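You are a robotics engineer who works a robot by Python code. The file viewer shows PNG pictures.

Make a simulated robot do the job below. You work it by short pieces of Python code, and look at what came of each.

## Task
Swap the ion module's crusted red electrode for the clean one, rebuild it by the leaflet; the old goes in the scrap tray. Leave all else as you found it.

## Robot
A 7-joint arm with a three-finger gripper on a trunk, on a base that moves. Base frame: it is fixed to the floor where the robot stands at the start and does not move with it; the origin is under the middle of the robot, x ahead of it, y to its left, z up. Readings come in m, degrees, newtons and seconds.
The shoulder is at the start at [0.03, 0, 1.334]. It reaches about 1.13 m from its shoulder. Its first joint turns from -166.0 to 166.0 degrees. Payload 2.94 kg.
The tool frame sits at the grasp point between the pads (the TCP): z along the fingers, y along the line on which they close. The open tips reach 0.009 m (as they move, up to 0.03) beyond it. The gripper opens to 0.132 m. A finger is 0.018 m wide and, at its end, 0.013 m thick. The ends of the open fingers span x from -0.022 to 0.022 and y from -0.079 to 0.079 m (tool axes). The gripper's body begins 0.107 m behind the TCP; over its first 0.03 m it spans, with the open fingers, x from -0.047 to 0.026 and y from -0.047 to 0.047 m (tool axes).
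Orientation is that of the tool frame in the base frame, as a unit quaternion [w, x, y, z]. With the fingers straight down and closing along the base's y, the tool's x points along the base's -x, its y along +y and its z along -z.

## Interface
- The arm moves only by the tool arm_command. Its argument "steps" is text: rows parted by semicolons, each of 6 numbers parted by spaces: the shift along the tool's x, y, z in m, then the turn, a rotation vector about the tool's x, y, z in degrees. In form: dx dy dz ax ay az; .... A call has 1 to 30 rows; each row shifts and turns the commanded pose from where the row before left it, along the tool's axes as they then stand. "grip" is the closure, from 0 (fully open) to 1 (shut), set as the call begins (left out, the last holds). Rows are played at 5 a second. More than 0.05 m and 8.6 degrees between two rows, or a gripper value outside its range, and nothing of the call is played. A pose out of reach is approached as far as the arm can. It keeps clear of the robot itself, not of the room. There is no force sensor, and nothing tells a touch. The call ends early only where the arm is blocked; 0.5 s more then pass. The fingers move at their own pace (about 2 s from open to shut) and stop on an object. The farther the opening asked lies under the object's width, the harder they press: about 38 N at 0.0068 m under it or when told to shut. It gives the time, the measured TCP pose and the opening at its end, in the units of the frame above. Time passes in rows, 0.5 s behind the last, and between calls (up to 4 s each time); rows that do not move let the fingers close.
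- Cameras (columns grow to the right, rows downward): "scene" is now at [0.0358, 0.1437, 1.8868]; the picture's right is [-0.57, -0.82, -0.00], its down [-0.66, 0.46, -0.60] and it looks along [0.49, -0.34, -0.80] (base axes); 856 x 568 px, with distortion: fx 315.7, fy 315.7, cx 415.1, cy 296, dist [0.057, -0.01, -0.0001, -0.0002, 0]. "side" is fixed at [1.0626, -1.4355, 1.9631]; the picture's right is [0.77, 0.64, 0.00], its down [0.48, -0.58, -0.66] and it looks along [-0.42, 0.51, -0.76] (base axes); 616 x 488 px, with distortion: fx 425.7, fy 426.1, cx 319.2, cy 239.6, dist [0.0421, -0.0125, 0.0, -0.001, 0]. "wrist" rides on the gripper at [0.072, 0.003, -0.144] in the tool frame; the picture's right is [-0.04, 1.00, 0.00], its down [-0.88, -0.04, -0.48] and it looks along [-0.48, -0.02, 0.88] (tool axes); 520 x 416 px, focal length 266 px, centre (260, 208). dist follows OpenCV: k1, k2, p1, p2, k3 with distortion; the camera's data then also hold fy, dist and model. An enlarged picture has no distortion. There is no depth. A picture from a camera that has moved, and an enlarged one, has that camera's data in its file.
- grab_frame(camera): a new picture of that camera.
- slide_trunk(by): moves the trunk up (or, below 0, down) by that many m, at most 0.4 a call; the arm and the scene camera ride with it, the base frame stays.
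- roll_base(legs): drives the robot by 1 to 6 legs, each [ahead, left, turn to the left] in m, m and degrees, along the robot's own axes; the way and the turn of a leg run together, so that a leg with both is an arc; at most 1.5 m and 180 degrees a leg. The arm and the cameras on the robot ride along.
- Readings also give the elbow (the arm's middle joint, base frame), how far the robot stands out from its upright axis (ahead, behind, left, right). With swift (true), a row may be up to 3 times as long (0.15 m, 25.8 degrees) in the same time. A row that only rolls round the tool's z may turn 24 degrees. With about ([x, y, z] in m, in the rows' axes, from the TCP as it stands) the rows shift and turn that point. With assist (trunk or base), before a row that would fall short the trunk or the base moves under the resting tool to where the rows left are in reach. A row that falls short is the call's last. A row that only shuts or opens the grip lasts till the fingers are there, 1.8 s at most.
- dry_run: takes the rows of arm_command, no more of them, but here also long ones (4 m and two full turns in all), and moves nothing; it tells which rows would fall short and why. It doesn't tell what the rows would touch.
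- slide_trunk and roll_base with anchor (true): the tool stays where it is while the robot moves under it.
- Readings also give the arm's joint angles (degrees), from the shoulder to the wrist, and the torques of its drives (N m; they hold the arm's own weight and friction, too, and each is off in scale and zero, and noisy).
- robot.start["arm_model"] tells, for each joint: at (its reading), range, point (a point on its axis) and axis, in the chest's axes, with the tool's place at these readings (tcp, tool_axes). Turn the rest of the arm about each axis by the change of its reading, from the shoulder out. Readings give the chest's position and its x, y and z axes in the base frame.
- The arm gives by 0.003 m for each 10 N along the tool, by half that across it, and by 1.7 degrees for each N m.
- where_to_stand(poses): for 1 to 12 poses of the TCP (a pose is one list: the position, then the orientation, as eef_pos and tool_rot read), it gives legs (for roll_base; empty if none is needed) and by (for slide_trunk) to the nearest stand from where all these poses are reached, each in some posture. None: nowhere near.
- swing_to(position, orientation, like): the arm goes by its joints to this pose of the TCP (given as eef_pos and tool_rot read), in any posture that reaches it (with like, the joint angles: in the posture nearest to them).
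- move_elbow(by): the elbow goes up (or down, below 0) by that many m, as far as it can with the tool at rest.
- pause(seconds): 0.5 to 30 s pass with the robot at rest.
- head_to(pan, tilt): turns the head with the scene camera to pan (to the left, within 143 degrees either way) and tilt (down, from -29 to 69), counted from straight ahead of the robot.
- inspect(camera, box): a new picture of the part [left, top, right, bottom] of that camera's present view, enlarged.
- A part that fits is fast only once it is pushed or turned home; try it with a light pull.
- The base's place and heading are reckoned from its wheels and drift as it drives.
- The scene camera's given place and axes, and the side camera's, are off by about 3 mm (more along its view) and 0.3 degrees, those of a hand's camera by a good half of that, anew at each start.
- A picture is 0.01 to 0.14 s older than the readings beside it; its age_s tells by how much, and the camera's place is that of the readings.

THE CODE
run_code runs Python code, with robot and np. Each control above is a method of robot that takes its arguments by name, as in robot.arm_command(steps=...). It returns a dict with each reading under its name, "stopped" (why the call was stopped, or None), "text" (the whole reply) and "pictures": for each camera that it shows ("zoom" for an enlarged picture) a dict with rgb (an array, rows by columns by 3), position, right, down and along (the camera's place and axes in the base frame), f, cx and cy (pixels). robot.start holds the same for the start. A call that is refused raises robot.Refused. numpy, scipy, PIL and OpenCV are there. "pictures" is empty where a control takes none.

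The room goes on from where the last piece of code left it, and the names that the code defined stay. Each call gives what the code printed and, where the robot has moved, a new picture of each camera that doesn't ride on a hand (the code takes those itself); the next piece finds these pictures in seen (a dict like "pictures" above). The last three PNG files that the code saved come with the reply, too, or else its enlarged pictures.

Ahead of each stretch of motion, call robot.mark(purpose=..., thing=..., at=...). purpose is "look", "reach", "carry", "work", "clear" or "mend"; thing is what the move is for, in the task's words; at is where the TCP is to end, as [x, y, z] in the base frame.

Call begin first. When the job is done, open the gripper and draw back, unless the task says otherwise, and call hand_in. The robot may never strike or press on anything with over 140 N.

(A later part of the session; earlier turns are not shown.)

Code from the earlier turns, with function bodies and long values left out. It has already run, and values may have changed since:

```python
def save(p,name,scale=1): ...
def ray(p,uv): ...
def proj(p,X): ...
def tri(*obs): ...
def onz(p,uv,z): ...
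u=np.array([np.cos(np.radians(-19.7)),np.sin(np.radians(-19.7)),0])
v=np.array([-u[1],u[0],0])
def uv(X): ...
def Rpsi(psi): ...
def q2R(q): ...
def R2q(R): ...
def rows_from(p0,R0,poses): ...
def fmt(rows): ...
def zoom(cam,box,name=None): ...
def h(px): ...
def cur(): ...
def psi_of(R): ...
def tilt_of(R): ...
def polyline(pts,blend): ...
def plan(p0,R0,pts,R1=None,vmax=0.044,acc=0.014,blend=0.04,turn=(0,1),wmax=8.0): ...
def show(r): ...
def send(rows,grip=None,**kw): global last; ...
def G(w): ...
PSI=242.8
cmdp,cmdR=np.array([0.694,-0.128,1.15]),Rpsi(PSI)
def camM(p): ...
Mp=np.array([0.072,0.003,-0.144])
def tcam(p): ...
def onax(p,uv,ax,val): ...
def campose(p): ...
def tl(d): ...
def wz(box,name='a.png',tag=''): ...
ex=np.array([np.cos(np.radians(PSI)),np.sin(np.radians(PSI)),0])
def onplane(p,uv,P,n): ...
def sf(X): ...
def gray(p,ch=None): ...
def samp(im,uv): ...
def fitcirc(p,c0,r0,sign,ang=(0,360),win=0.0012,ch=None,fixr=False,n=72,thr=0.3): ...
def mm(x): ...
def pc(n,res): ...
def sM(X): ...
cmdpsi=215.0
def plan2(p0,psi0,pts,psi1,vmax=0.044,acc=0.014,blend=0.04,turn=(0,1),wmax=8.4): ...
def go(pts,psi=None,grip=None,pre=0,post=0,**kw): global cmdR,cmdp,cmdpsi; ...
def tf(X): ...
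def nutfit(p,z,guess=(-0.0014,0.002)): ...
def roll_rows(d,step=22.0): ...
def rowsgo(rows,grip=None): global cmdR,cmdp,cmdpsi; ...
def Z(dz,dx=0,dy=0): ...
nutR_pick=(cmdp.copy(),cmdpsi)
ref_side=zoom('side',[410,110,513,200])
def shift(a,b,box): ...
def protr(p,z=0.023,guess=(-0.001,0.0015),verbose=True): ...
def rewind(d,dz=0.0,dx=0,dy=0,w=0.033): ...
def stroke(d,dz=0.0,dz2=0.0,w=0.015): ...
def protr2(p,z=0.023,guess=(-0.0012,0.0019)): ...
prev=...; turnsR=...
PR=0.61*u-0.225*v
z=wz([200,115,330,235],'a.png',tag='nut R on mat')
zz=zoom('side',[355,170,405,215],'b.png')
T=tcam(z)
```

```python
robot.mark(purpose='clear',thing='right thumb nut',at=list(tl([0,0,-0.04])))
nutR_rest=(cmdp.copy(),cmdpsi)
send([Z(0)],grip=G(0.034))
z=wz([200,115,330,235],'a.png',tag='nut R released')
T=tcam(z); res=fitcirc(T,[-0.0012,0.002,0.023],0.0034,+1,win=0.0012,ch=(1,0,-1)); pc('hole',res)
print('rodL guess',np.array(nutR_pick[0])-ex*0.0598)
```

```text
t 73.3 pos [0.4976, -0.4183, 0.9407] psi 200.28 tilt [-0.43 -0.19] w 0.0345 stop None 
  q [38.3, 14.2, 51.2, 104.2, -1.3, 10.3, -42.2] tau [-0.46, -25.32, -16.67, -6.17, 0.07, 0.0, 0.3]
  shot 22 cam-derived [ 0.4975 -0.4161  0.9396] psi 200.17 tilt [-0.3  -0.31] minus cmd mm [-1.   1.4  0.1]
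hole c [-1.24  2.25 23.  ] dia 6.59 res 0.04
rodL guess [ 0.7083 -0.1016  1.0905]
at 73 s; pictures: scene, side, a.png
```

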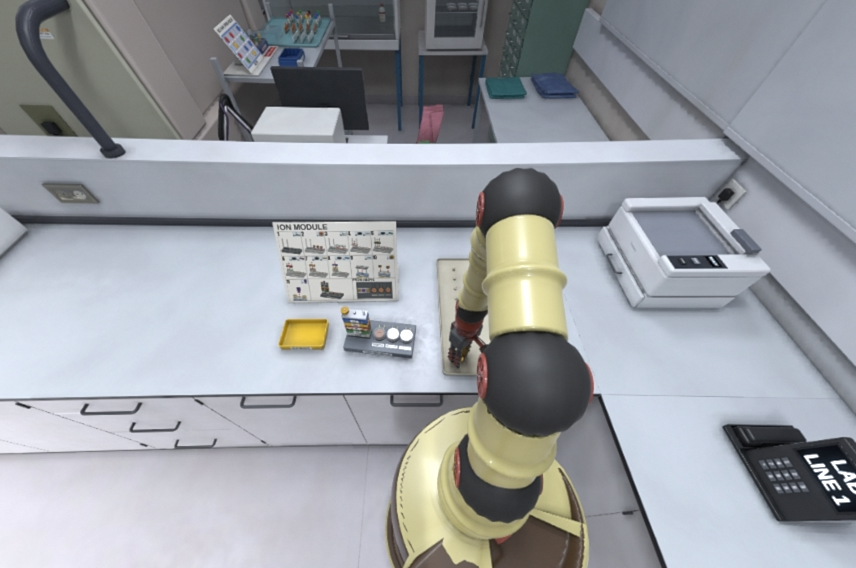

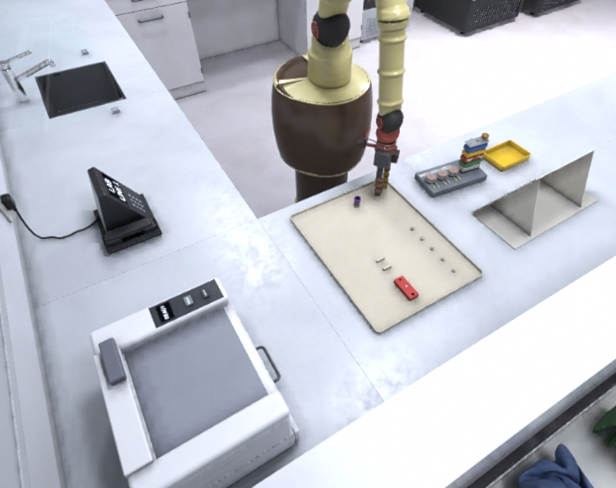

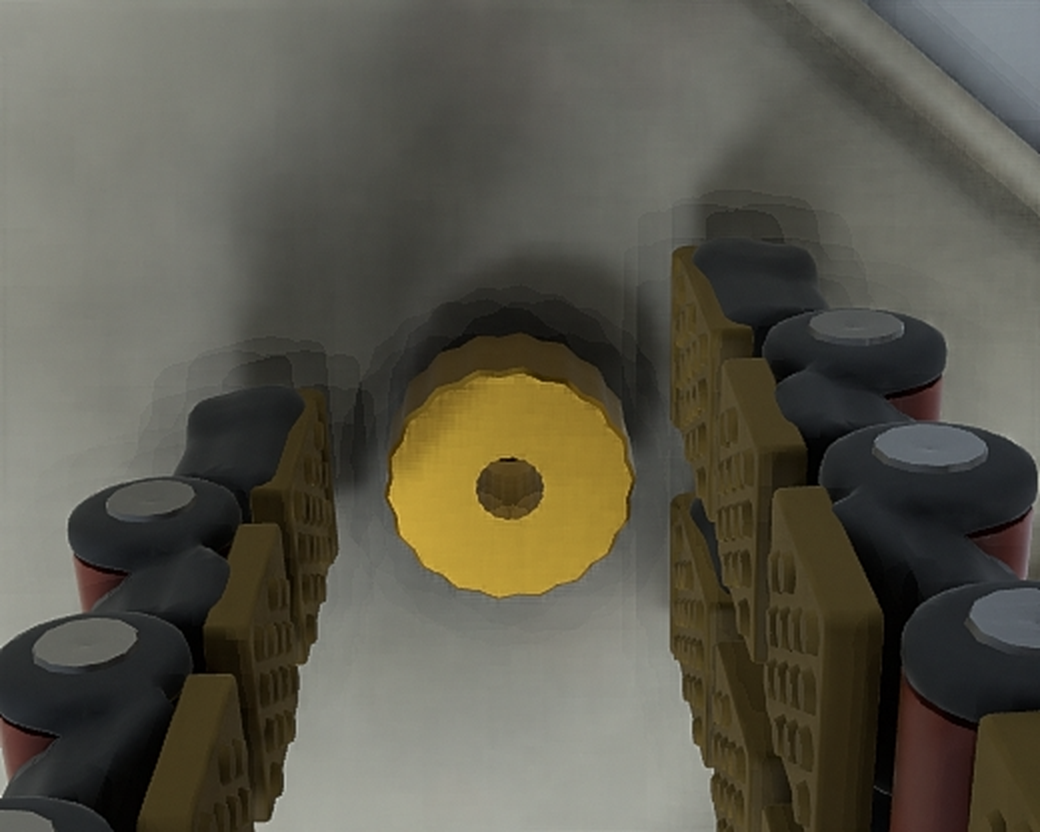

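```python
NL=np.array([0.7083,-0.1016,1.0905])
robot.mark(purpose='reach',thing='left thumb nut',at=list(NL))
go([tl([0,0,-0.07]),[0.65,-0.20,1.135],NL+[0,0,0.048],NL],psi=31.5,turn=(0.02,0.985),blend=0.05,acc=0.006)
z=wz([200,115,330,235],'a.png',tag='at nut L open'); protr(z)
```

```text
t 79.6 pos [0.7072, -0.1004, 1.0918] psi 31.80 tilt [ 0.28 -0.16] w 0.0345 stop None 
  q [-0.7, 20.3, 33.0, 85.6, -0.3, 40.7, 164.2] tau [0.24, -32.32, -22.03, -14.76, 0.05, 0.06, 0.17]
  rows 26 cmd [ 0.7083 -0.1016  1.0905] psi 31.50 meas-cmd mm [-1.1  1.2  1.3]
  shot 23 cam-derived [ 0.7076 -0.0991  1.0919] psi 31.77 tilt [ 0.2  -0.09] minus cmd mm [-0.7  2.5  1.4]
hole [-0.66  1.34 23.  ] 6.47 tip [-1.72  1.32 23.  ] 4.05 protrusion 2.44
at 80 s; pictures: scene, side, a.png
```

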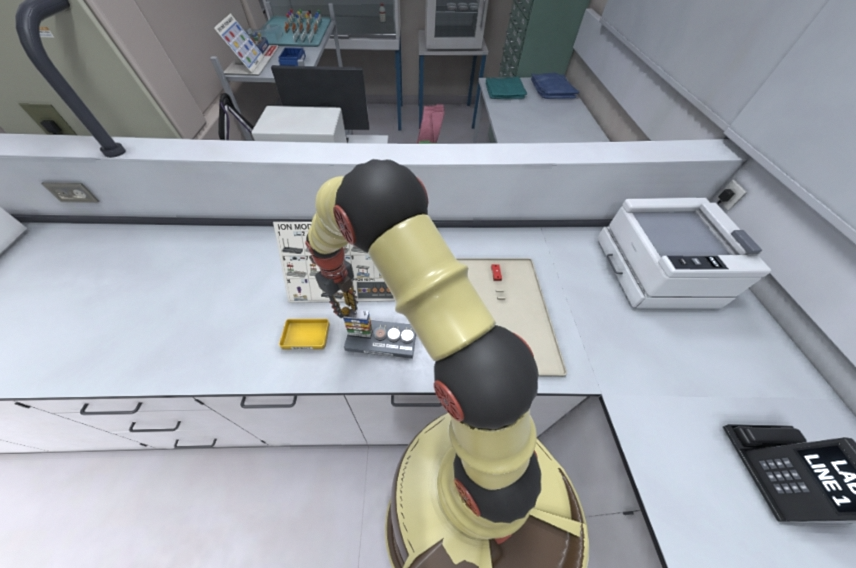

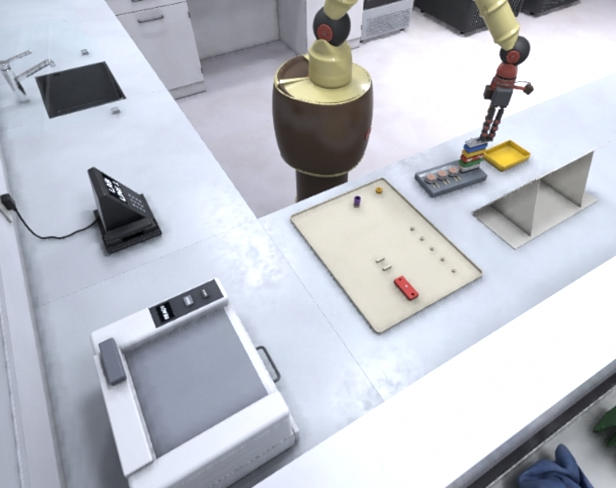

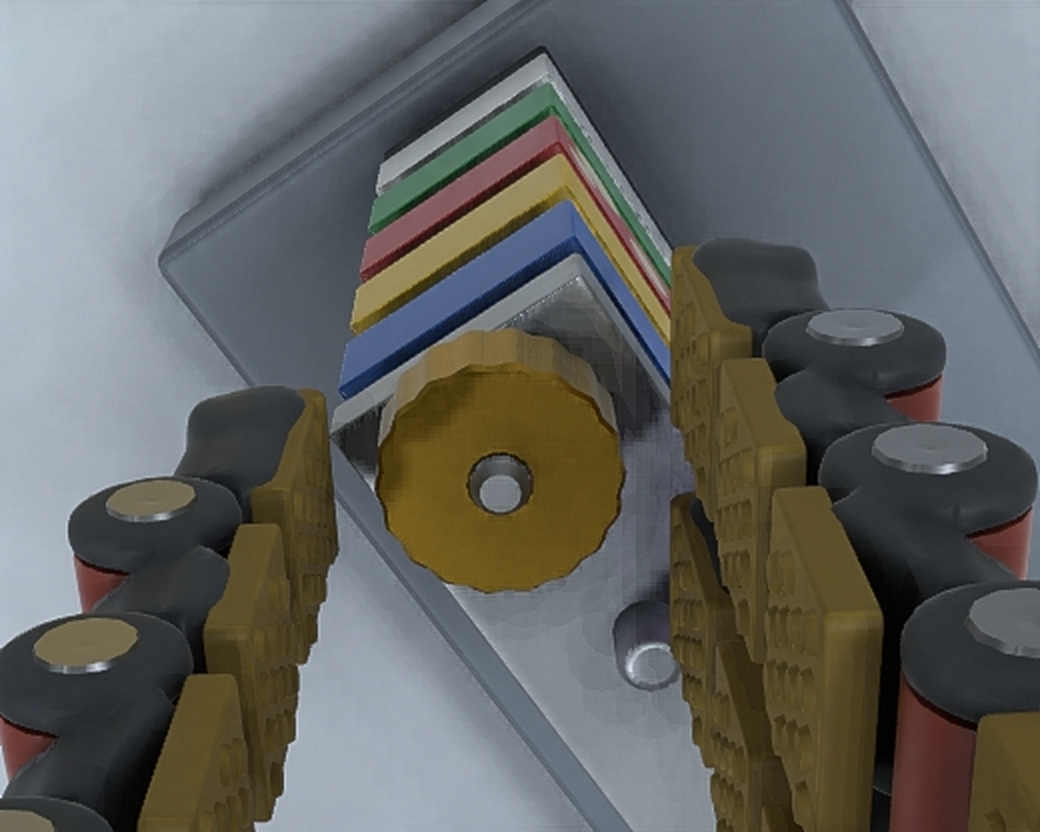

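```python
nutL_pick=(cmdp.copy(),cmdpsi)
robot.mark(purpose='work',thing='left thumb nut',at=list(cmdp+[0,0,0.005]))
turnsL=0; prev=0.0024
for i in range(4):
    if i: rewind(-328)
    r=stroke(328,-0.0006,-0.0003); turnsL+=328
    zz=wz([243,163,287,207],'a.png',tag='nut L stroke'); pr=protr2(zz)
    if prev-pr>0.0014 or prev-pr<0.0005 or r['stopped']: break
    prev=pr
print(turnsL)
zZ=zoom('side',[410,110,513,200],'c.png'); print(shift(ref_side,zZ,(20,300,250,480)))
```

```text
t 84.3 pos [0.7057, -0.0994, 1.0931] psi 360.00 tilt [0.23 0.11] w 0.0228 stop None 
  q [-0.6, 20.2, 32.9, 85.7, 0.2, 40.7, -164.7] tau [2.51, -31.01, -20.63, -14.53, -0.15, 0.05, 0.31]
  rows 17 cmd [ 0.7083 -0.1016  1.0914] psi 359.50 meas-cmd mm [-2.6  2.2  1.7] dpsi 0.50
  shot 24 cam-derived [ 0.7059 -0.0983  1.093 ] psi 0.12 tilt [0.25 0.09] minus cmd mm [-2.4  3.3  1.6]
hole [-0.24  1.46 23.  ] 6.62 protrusion 1.62 edge 28.3
t 88.5 pos [0.7062, -0.0991, 1.0927] psi 31.69 tilt [-0.22 -0.06] w 0.0331 stop None 
  q [-0.8, 20.4, 33.0, 85.2, 0.0, 41.2, 164.1] tau [0.04, -33.63, -21.77, -14.54, 0.06, 0.24, 0.17]
  rows 16 cmd [ 0.7083 -0.1016  1.0914] psi 31.50 meas-cmd mm [-2.1  2.5  1.3] dpsi 0.19
t 93.1 pos [0.706, -0.0984, 1.0932] psi 0.34 tilt [0.34 0.  ] w 0.0232 stop None 
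  q [-0.7, 20.0, 33.0, 85.8, 0.1, 40.5, -164.7] tau [2.45, -31.46, -20.39, -11.45, -0.23, 1.4, 0.14]
  rows 17 cmd [ 0.7083 -0.1016  1.0923] psi 359.50 meas-cmd mm [-2.3  3.2  0.9] dpsi 0.84
  shot 25 cam-derived [ 0.7085 -0.0964  1.0939] psi 0.32 tilt [0.43 0.01] minus cmd mm [0.2 5.2 1.6]
hole [-1.26  2.08 23.  ] 6.66 protrusion 0.68 edge 29.3
t 97.3 pos [0.7062, -0.1005, 1.094] psi 31.58 tilt [-0.08 -0.14] w 0.0329 stop None 
  q [-0.6, 20.2, 33.1, 85.2, 0.1, 41.3, 164.0] tau [0.05, -33.03, -21.0, -15.4, 0.21, 0.0, -0.05]
  rows 16 cmd [ 0.7083 -0.1016  1.0923] psi 31.50 meas-cmd mm [-2.1  1.1  1.7] dpsi 0.08
t 101.9 pos [0.7065, -0.0975, 1.0943] psi 0.11 tilt [0.34 0.11] w 0.0232 stop None 
  q [-0.6, 19.9, 33.0, 85.8, 0.2, 40.6, -164.6] tau [2.38, -32.52, -21.28, -13.21, -0.49, 1.49, 0.34]
  rows 17 cmd [ 0.7083 -0.1016  1.0932] psi 359.50 meas-cmd mm [-1.8  4.1  1.1] dpsi 0.61
  shot 26 cam-derived [ 0.7065 -0.0971  1.0949] psi 0.12 tilt [0.45 0.23] minus cmd mm [-1.8  4.5  1.7]
hole [-1.46  2.18 23.  ] 6.65 protrusion -0.23 edge 34.4
t 106.1 pos [0.7066, -0.0975, 1.094] psi 32.05 tilt [-0.3  -0.21] w 0.0331 stop None 
  q [-0.8, 20.3, 33.0, 85.1, -0.2, 41.6, 164.0] tau [-1.7, -32.65, -21.71, -15.76, -0.04, 0.22, 0.23]
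  rows 16 cmd [ 0.7083 -0.1016  1.0932] psi 31.50 meas-cmd mm [-1.7  4.1  0.8] dpsi 0.55
t 110.7 pos [0.7078, -0.0993, 1.0948] psi 0.23 tilt [0.46 0.  ] w 0.0232 stop None 
  q [-0.7, 19.9, 32.9, 85.7, 0.0, 40.7, -164.6] tau [1.87, -31.35, -20.34, -11.45, -0.16, 1.48, 0.22]
  rows 17 cmd [ 0.7083 -0.1016  1.0941] psi 359.50 meas-cmd mm [-0.5  2.3  0.7] dpsi 0.73
  shot 27 cam-derived [ 0.7071 -0.0968  1.0951] psi 0.30 tilt [0.46 0.11] minus cmd mm [-1.2  4.8  1. ]
hole [-1.99  1.97 23.  ] 6.67 protrusion -1.13 edge 38.7
1312
[-0.02 -0.01]
at 111 s; pictures: scene, side, a.png, c.png
```

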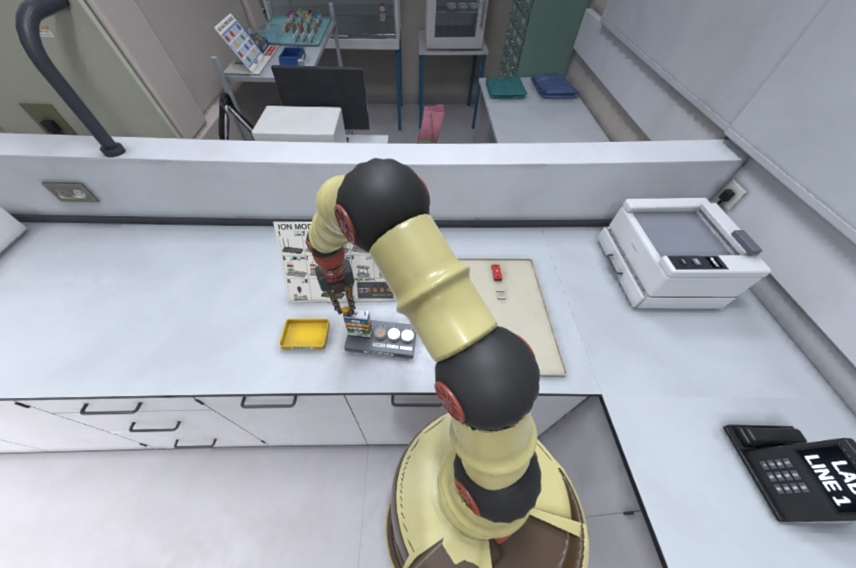

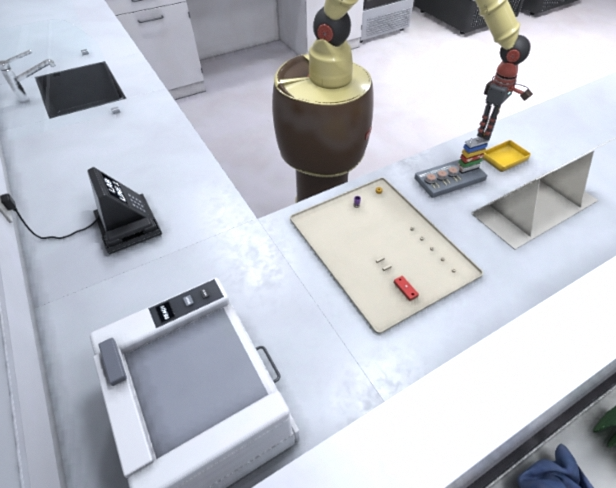

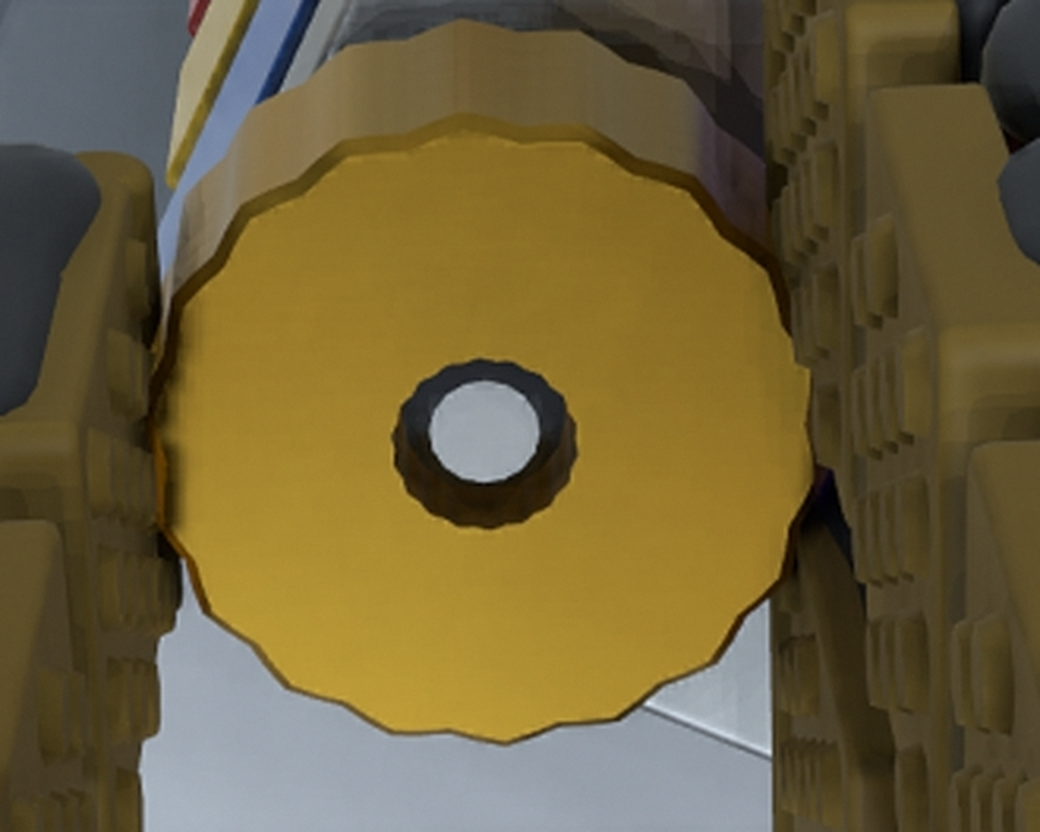

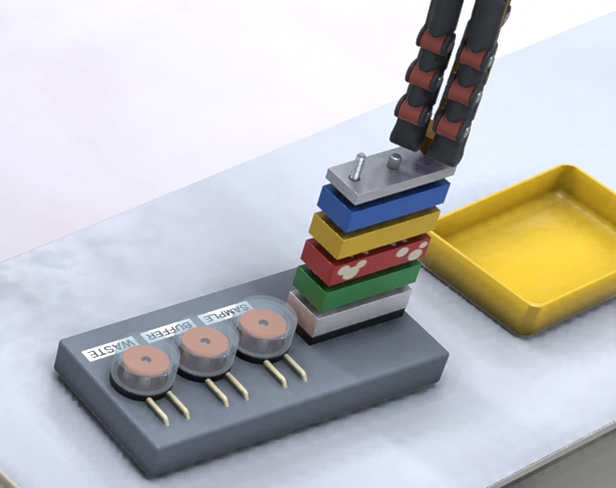

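```python
rewind(-328)
r=stroke(328,-0.001,-0.002); turnsL+=328
zz=wz([243,163,287,207],'a.png',tag='nut L stroke 5'); pr=protr2(zz)
```

```text
t 114.8 pos [0.7052, -0.0997, 1.095] psi 31.91 tilt [ 0.24 -0.41] w 0.0329 stop None 
  q [-0.8, 19.9, 33.2, 85.4, -0.6, 41.1, 164.5] tau [-0.89, -31.5, -21.32, -16.06, 0.07, -0.07, 0.16]
  rows 16 cmd [ 0.7083 -0.1016  1.0941] psi 31.50 meas-cmd mm [-3.1  1.9  0.9] dpsi 0.41
t 119.5 pos [0.7069, -0.0999, 1.0985] psi 0.34 tilt [0.34 0.  ] w 0.0232 stop None 
  q [-0.7, 19.6, 32.9, 85.7, -0.1, 41.3, -164.5] tau [0.61, -31.78, -22.28, -15.04, 0.03, 0.56, 0.17]
  rows 17 cmd [ 0.7083 -0.1016  1.0971] psi 359.50 meas-cmd mm [-1.4  1.7  1.4] dpsi 0.84
  shot 28 cam-derived [ 0.706  -0.0988  1.0976] psi 0.26 tilt [ 0.24 -0.07] minus cmd mm [-2.3  2.8  0.5]
hole [-1.04  1.51 23.  ] 6.64 protrusion -5.26 edge 14.4
at 119 s; pictures: scene, side, a.png
```

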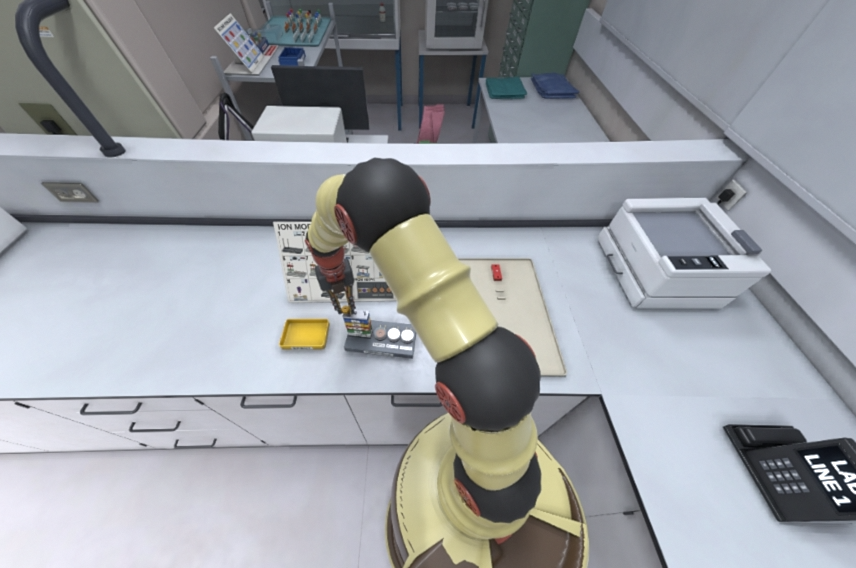

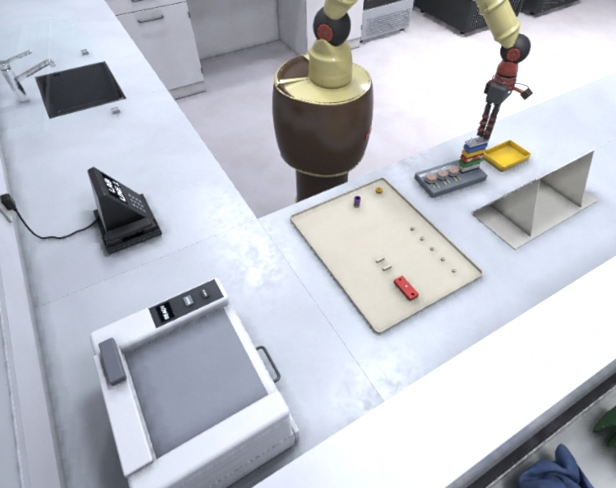

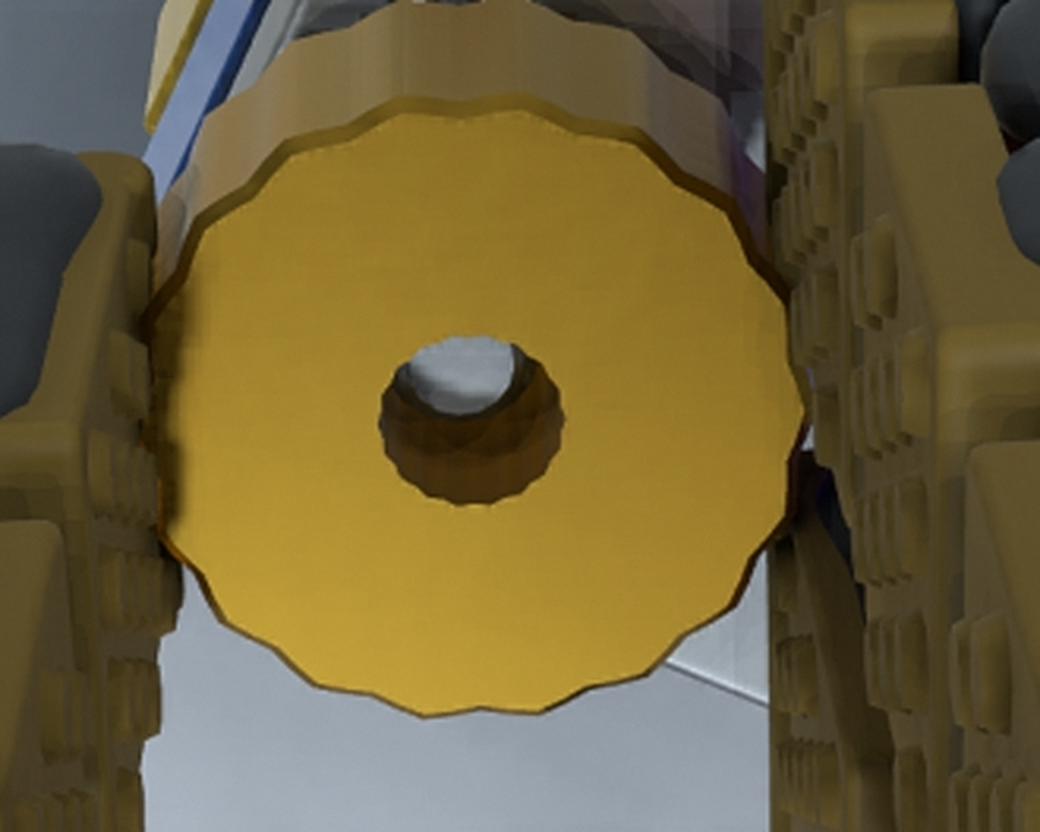

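```python
PL=0.68*u-0.225*v
robot.mark(purpose='carry',thing='left thumb nut',at=list(PL+[0,0,0.9395]))
nutL_off=(cmdp.copy(),cmdpsi)
go([tl([0,0,-0.044]),[0.66,-0.21,1.13],PL+[0,0,1.02],PL+[0,0,0.9395]],psi=255,turn=(0.06,0.97),blend=0.05,acc=0.004)
z=wz([200,115,330,235],'b.png',tag='nut L on mat')
T=tcam(z); res=fitcirc(T,[-0.0012,0.002,0.023],0.0034,+1,win=0.0012,ch=(1,0,-1)); pc('hole',res)
if abs(res[1]-0.0033)<0.0003 and abs(res[0][0]+0.001)<0.0012:
    robot.mark(purpose='clear',thing='left thumb nut',at=list(tl([0,0,-0.04])))
    nutL_rest=(cmdp.copy(),cmdpsi)
    send([Z(0)],grip=G(0.036))
    z=wz([200,115,330,235],'a.png',tag='nut L released')
    T=tcam(z); res=fitcirc(T,[-0.0012,0.002,0.023],0.0034,+1,win=0.0012,ch=(1,0,-1)); pc('hole',res)
zs=zoom('side',[452,115,502,170],'c.png')
```

```text
t 124.8 pos [0.568, -0.4401, 0.9418] psi 255.78 tilt [-0.09 -0.07] w 0.0232 stop None 
  q [37.7, 20.5, 46.8, 95.4, 0.0, 17.1, -98.5] tau [0.79, -29.44, -18.85, -9.24, 0.04, 0.25, 0.06]
  rows 22 cmd [ 0.5644 -0.4411  0.9395] psi 255.00 meas-cmd mm [3.6 1.  2.3]
  shot 29 cam-derived [ 0.5679 -0.4406  0.9409] psi 255.66 tilt [-0.18 -0.17] minus cmd mm [3.5 0.4 1.4]
hole c [-1.05  1.5  23.  ] dia 6.68 res 0.05
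t 125.7 pos [0.5679, -0.4405, 0.9416] psi 255.78 tilt [-0.16  0.02] w 0.0359 stop None 
  q [37.8, 20.7, 46.8, 95.3, 0.0, 17.2, -98.5] tau [-0.47, -28.63, -18.07, -8.62, 0.1, 0.23, 0.18]
  shot 30 cam-derived [ 0.5686 -0.4399  0.9405] psi 255.74 tilt [-0.16 -0.09] minus cmd mm [4.3 1.2 1. ]
hole c [-0.19  1.35 23.  ] dia 6.65 res 0.05
at 126 s; pictures: scene, side, b.png, a.png, c.png
```

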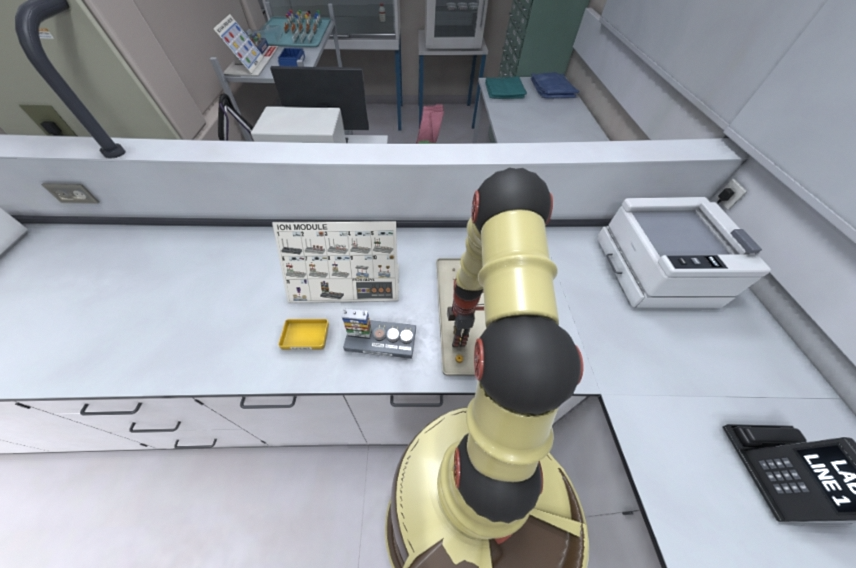

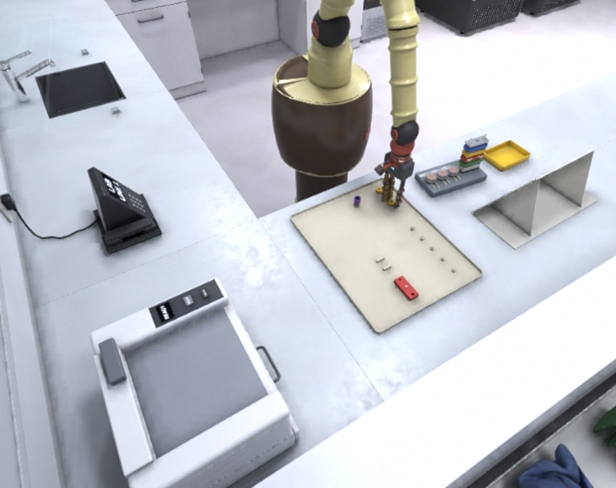

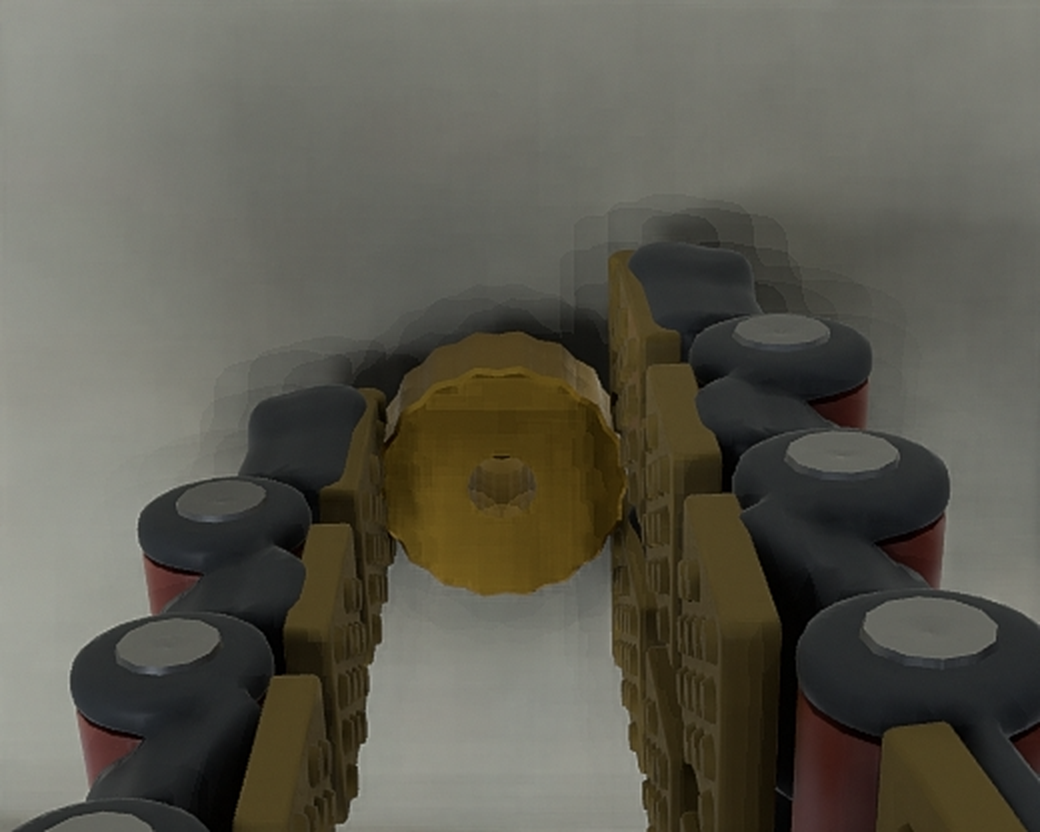

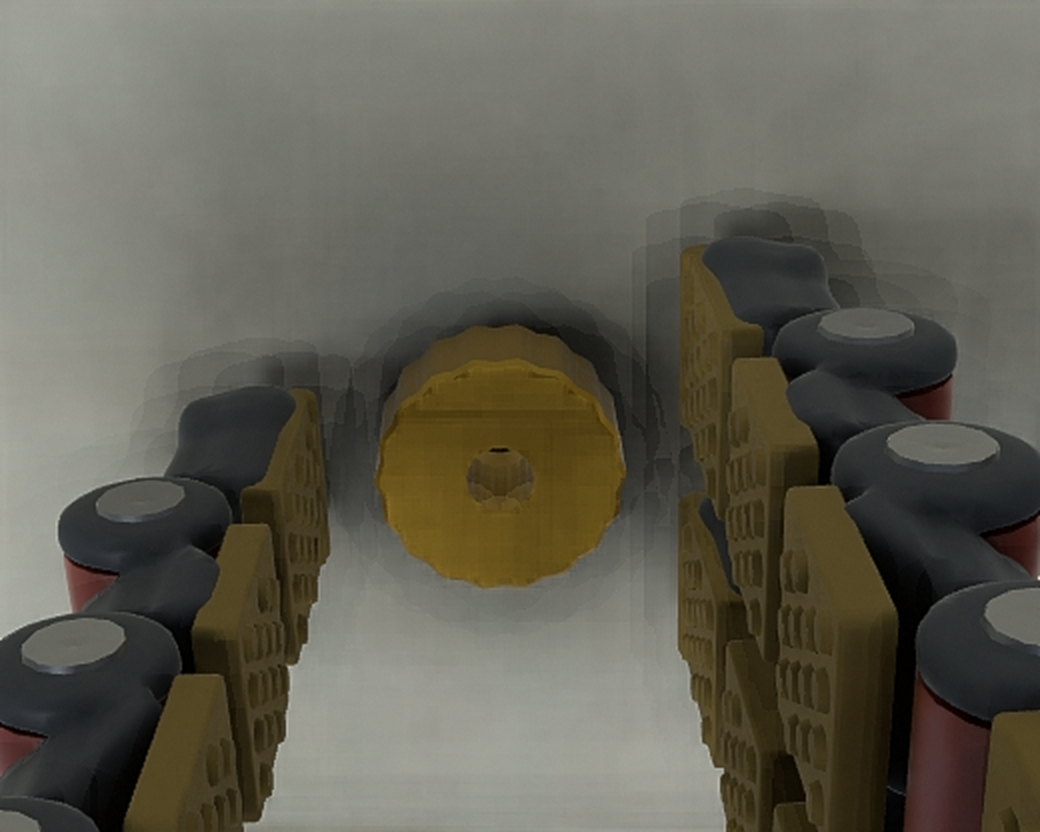

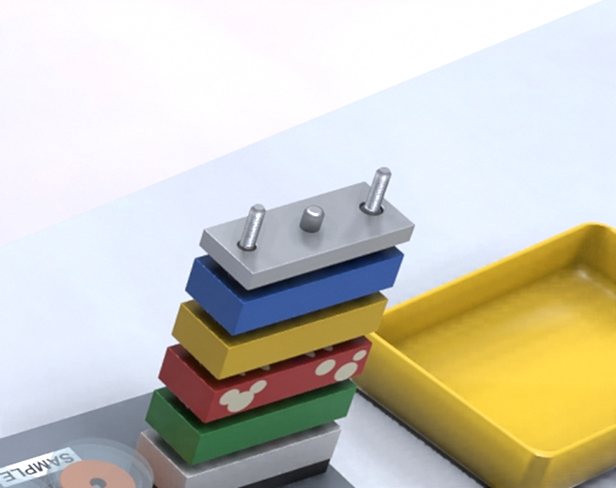

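```python
def resync(p=None,psi=None):
    global cmdp,cmdR,cmdpsi
    if p is not None: cmdp=np.array(p,float)
    if psi is not None: cmdpsi=psi
    cmdR=Rpsi(cmdpsi)
resync([0.5685,-0.442,0.9397],255.55); nutL_rest=(cmdp.copy(),cmdpsi)
SC=np.array([0.6946,-0.1282,0])
robot.mark(purpose='reach',thing='top plate',at=list(SC+[0,0,1.073]))
go([tl([0,0,-0.07]),[0.65,-0.21,1.13],SC+[0,0,1.135],SC+[0,0,1.073]],psi=PSI,grip=G(0.046),turn=(0.03,0.97),blend=0.05,acc=0.007)
z=wz([185,100,345,280],'a.png',tag='at plate open')
zs=zoom('side',[452,115,502,170],'b.png')
```

```text
t 130.3 pos [0.692, -0.1274, 1.0737] psi 242.77 tilt [-0.04 -0.16] w 0.0461 stop None 
  q [1.5, 19.2, 35.0, 87.9, -0.1, 37.7, -49.2] tau [0.0, -32.25, -21.09, -14.14, 0.07, 0.15, 0.11]
  rows 17 cmd [ 0.6946 -0.1282  1.073 ] psi 242.80 meas-cmd mm [-2.6  0.8  0.7]
  shot 31 cam-derived [ 0.6913 -0.1256  1.0722] psi 242.85 tilt [-0.12 -0.29] minus cmd mm [-3.3  2.6 -0.8]
at 130 s; pictures: scene, side, a.png, b.png
```

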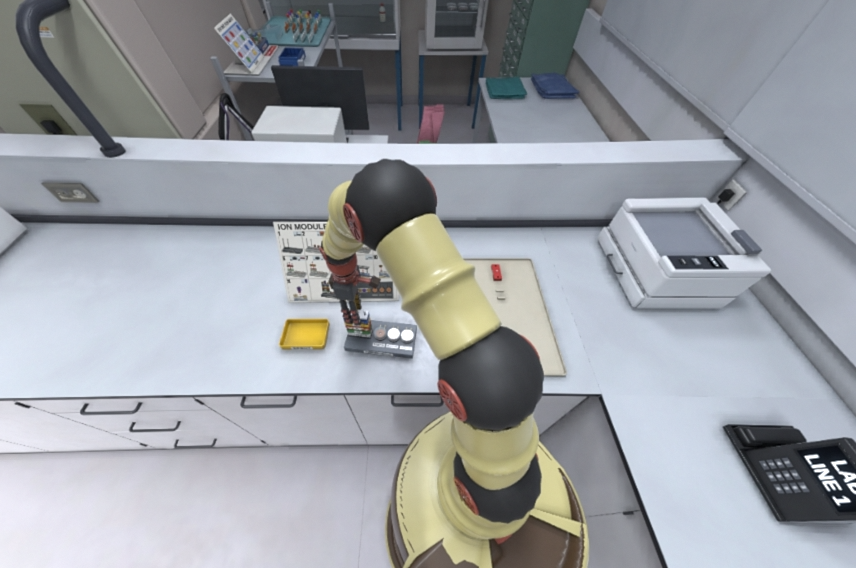

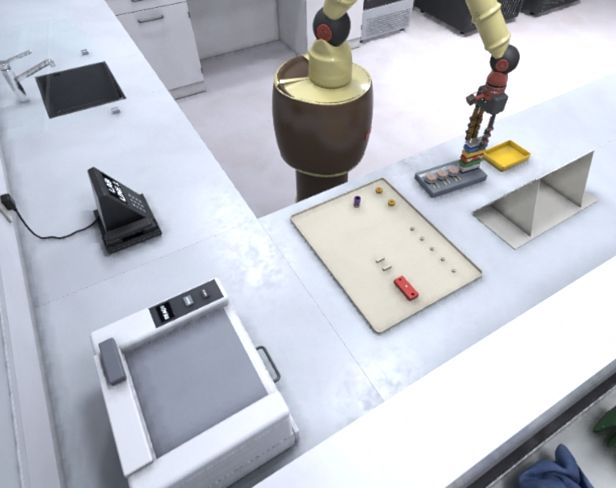

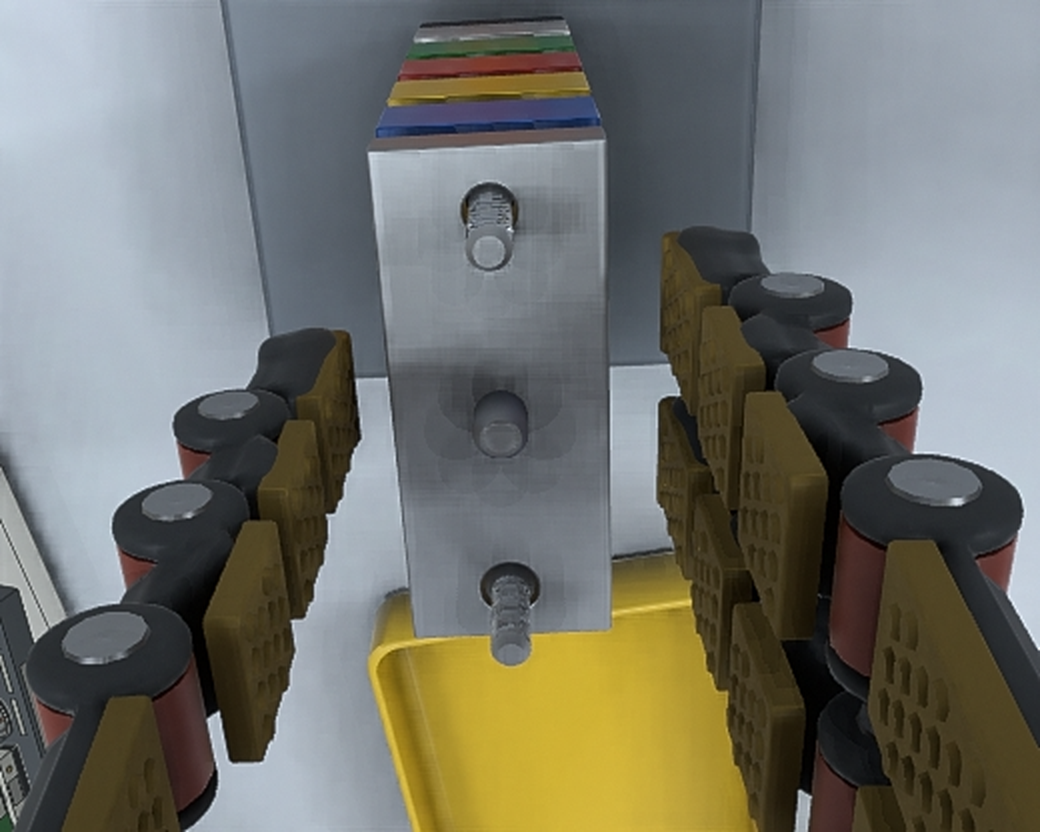

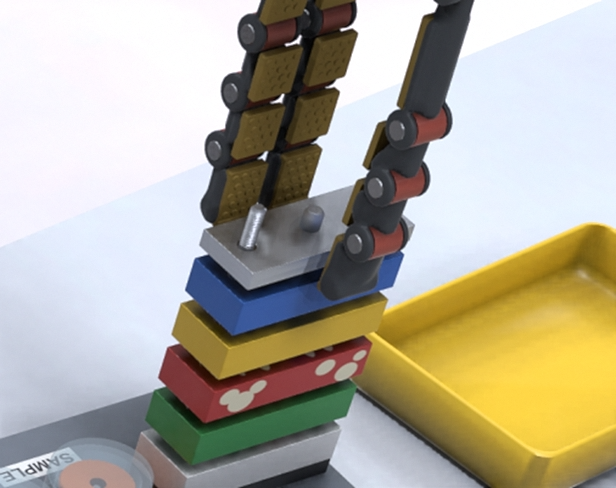

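```python
def edgepts(p,A,B,n_out,sign,win,ch=None,n=40,trim=0.08):
    im=gray(p,ch); s=np.linspace(trim,1-trim,n); P=A+(B-A)*s[:,None]; t=np.linspace(-win,win,41)
    X=P[:,None,:]+n_out[None,None,:]*t[None,:,None]
    I=samp(im,proj(p,X.reshape(-1,3))).reshape(n,-1); g=np.gradient(I,axis=1); g=np.abs(g) if sign==0 else g*sign
    k=g[:,1:-1].argmax(1)+1; i=np.arange(n); sv=g[i,k]; den=g[i,k-1]-2*sv+g[i,k+1]
    dk=np.where(np.abs(den)>1e-9,0.5*(g[i,k-1]-g[i,k+1])/np.where(den==0,1,den),0).clip(-1,1)
    return P+n_out*(t[k]+dk*(t[1]-t[0]))[:,None],sv
def corners(p,pxs,z):
    C=np.array([onz(p,h(q),z) for q in pxs]); c=C.mean(0)
    a=(C[0]+C[1]-C[2]-C[3])/2; b=(C[1]+C[2]-C[0]-C[3])/2
    print('centre',mm(c),'L',mm(np.linalg.norm(a)),'W',mm(np.linalg.norm(C[1]-C[0])),mm(np.linalg.norm(C[2]-C[3])),'yaw',np.degrees(np.arctan2(a[1],a[0])).round(2))
    return c
T=tcam(z)
for zz_ in (0.019,0.021):
    corners(T,[(368,152),(606,140),(611,630),(414,637)],zz_)
    pc('holeR',fitcirc(T,onz(T,h((490,211)),zz_),0.0038,+1,win=0.0006,ang=(-100,100))); pc('holeL',fitcirc(T,onz(T,h((510,586)),zz_),0.0046,+1,win=0.0006,ang=(-100,100)))
for zz_ in (0.001,0.003):
    a,b=onz(T,h((489,252)),zz_),onz(T,h((512,651)),zz_); print(mm(a),mm(b),mm(np.linalg.norm(a-b)))
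```

```text
centre [-2.5   0.37 19.  ] L 77.1 W 31.12 31.63 yaw -0.34
holeR c [27.38  0.1  19.  ] dia 7.75 res 0.04
holeL c [-32.33   0.58  19.  ] dia 9.36 res 0.05
centre [-3.42  0.34 21.  ] L 78.04 W 31.5 32.02 yaw -0.34
holeR c [26.83  0.06 21.  ] dia 7.84 res 0.04
holeL c [-33.61   0.55  21.  ] dia 9.47 res 0.05
[27.39  0.14  1.  ] [-31.61   0.7    1.  ] 59.0
[26.77  0.1   3.  ] [-33.04   0.67   3.  ] 59.81
at 130 s; pictures: none, as the robot has not moved
```

```python
rowsgo([Z(-0.001,-0.0016,-0.0012),Z(0),Z(0)],grip=G(0.025))
z=wz([185,100,345,280],'a.png',tag='plate closed')
def holes(p,z,c0=(-0.001,0.0016),sg=+1,ch=None,ang=(-100,100),win=0.0012,v=True):
    T=tcam(p)
    a=fitcirc(T,[c0[0]+0.03,c0[1],z],0.00387,sg,win=win,ang=ang,ch=ch); b=fitcirc(T,[c0[0]-0.03,c0[1],z],0.00468,sg,win=win,ang=ang,ch=ch)
    d=a[0]-b[0]; pitch=np.linalg.norm(d); zt=Mp[2]+(z-Mp[2])*0.0597/pitch
    sc=0.0597/pitch; A=Mp+(a[0]-Mp)*sc; B=Mp+(b[0]-Mp)*sc
    if v: print('holes dia',mm(2*a[1]*sc),mm(2*b[1]*sc),'res',mm(a[2]),mm(b[2]),'| at given z',mm((a[0]+b[0])/2),'pitch',mm(pitch),'| scaled',mm((A+B)/2),'yaw',np.degrees(np.arctan2(d[1],d[0])).round(2))
    return (A+B)/2,np.degrees(np.arctan2(d[1],d[0]))
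holes(z,0.020)
```

```text
t 131.1 pos [0.6936, -0.1247, 1.0746] psi 242.77 tilt [-0.14 -0.22] w 0.0319 stop None 
  q [1.4, 19.4, 34.9, 87.6, -0.2, 38.0, -49.0] tau [0.26, -33.07, -21.2, -14.04, 0.09, 0.17, 0.13]
  rows 3 cmd [ 0.6964 -0.1273  1.074 ] psi 242.80 meas-cmd mm [-2.8  2.6  0.6] dpsi -0.03
  shot 32 cam-derived [ 0.6932 -0.1244  1.0733] psi 242.82 tilt [-0.19 -0.3 ] minus cmd mm [-3.2  3.  -0.7]
holes dia 7.75 9.38 res 0.04 0.06 | at given z [-0.86  1.42 20.  ] pitch 59.84 | scaled [-0.69  1.42 19.6 ] yaw -0.26
at 131 s; pictures: scene, side, a.png
```

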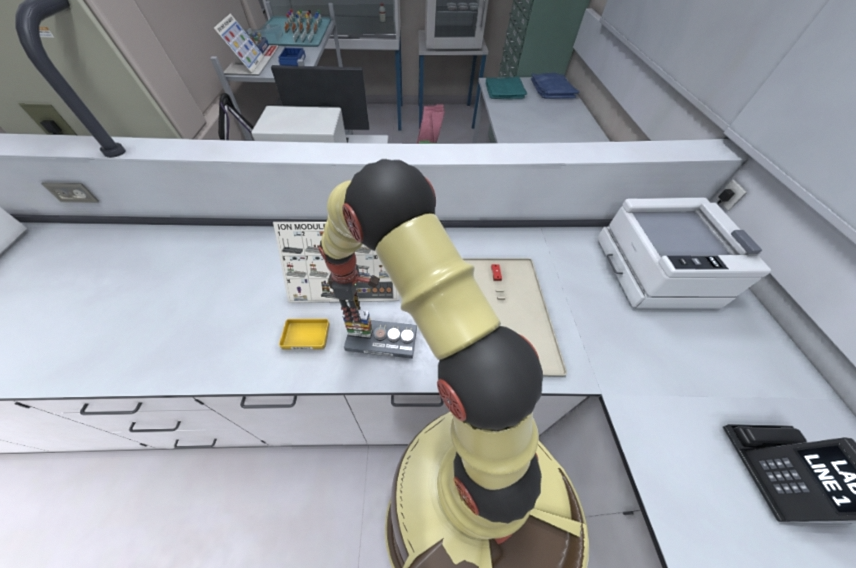

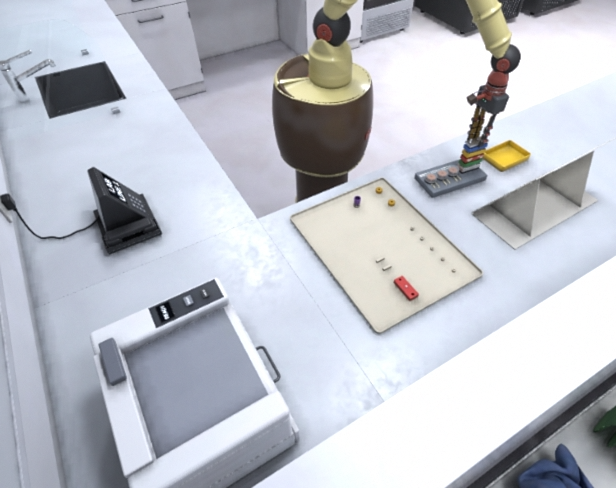

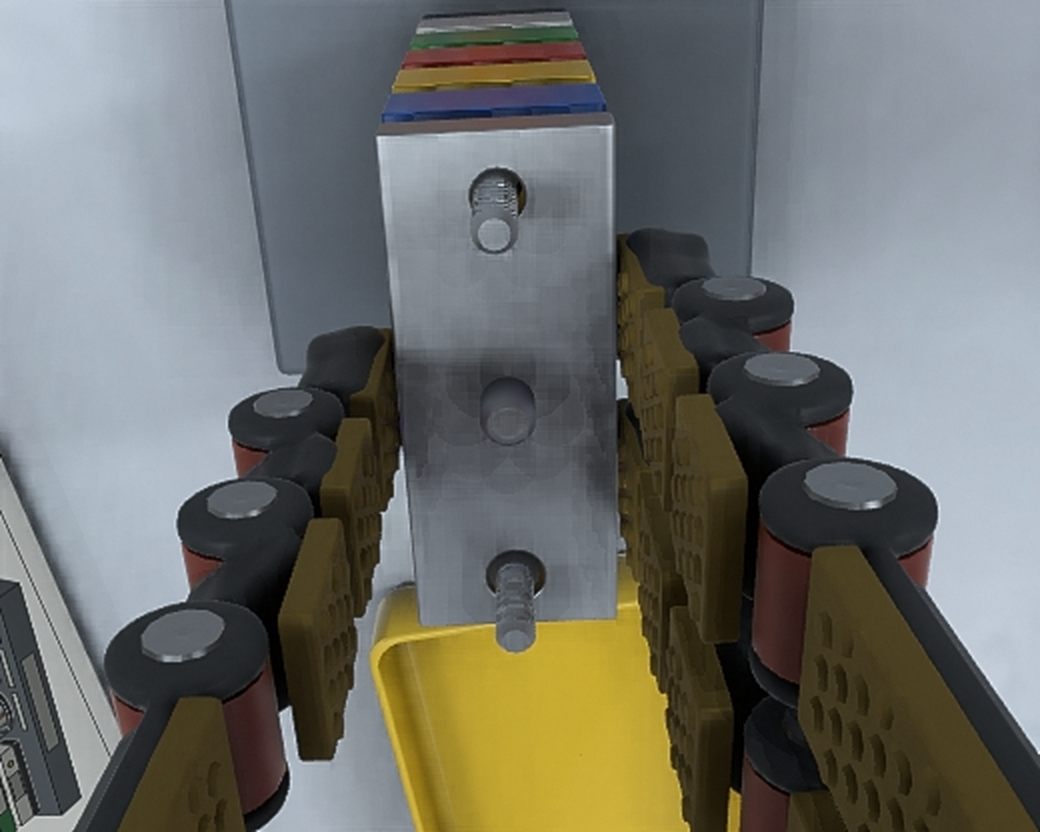

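```python
plate_pick=(cmdp.copy(),cmdpsi); plate_shot=z
BAR=np.array([0.6955,-0.679,0])
robot.mark(purpose='carry',thing='top plate',at=list(BAR+[0,0,0.935]))
go([tl([0,0,-0.042])],acc=0.003,vmax=0.009)
z=wz([185,80,345,280],'a.png',tag='plate lifted'); holes(z,0.020)
zs=zoom('side',[452,105,507,165],'b.png')
zc=zoom('scene',[328,285,388,335],'c.png')
```

```text
t 132.9 pos [0.6921, -0.1249, 1.1177] psi 242.77 tilt [-0.14 -0.22] w 0.0319 stop None 
  q [1.3, 16.2, 33.0, 88.5, -0.2, 42.2, -49.0] tau [-0.29, -30.8, -22.44, -15.38, 0.14, 0.27, 0.08]
  rows 7 cmd [ 0.6964 -0.1273  1.116 ] psi 242.80 meas-cmd mm [-4.3  2.4  1.7]
  shot 33 cam-derived [ 0.6923 -0.1226  1.1169] psi 242.76 tilt [-0.21 -0.29] minus cmd mm [-4.1  4.7  0.9]
holes dia 7.71 9.47 res 0.05 0.06 | at given z [-0.55  1.34 20.  ] pitch 59.35 | scaled [-0.98  1.33 20.98] yaw -0.23
at 133 s; pictures: scene, side, a.png, b.png, c.png
```

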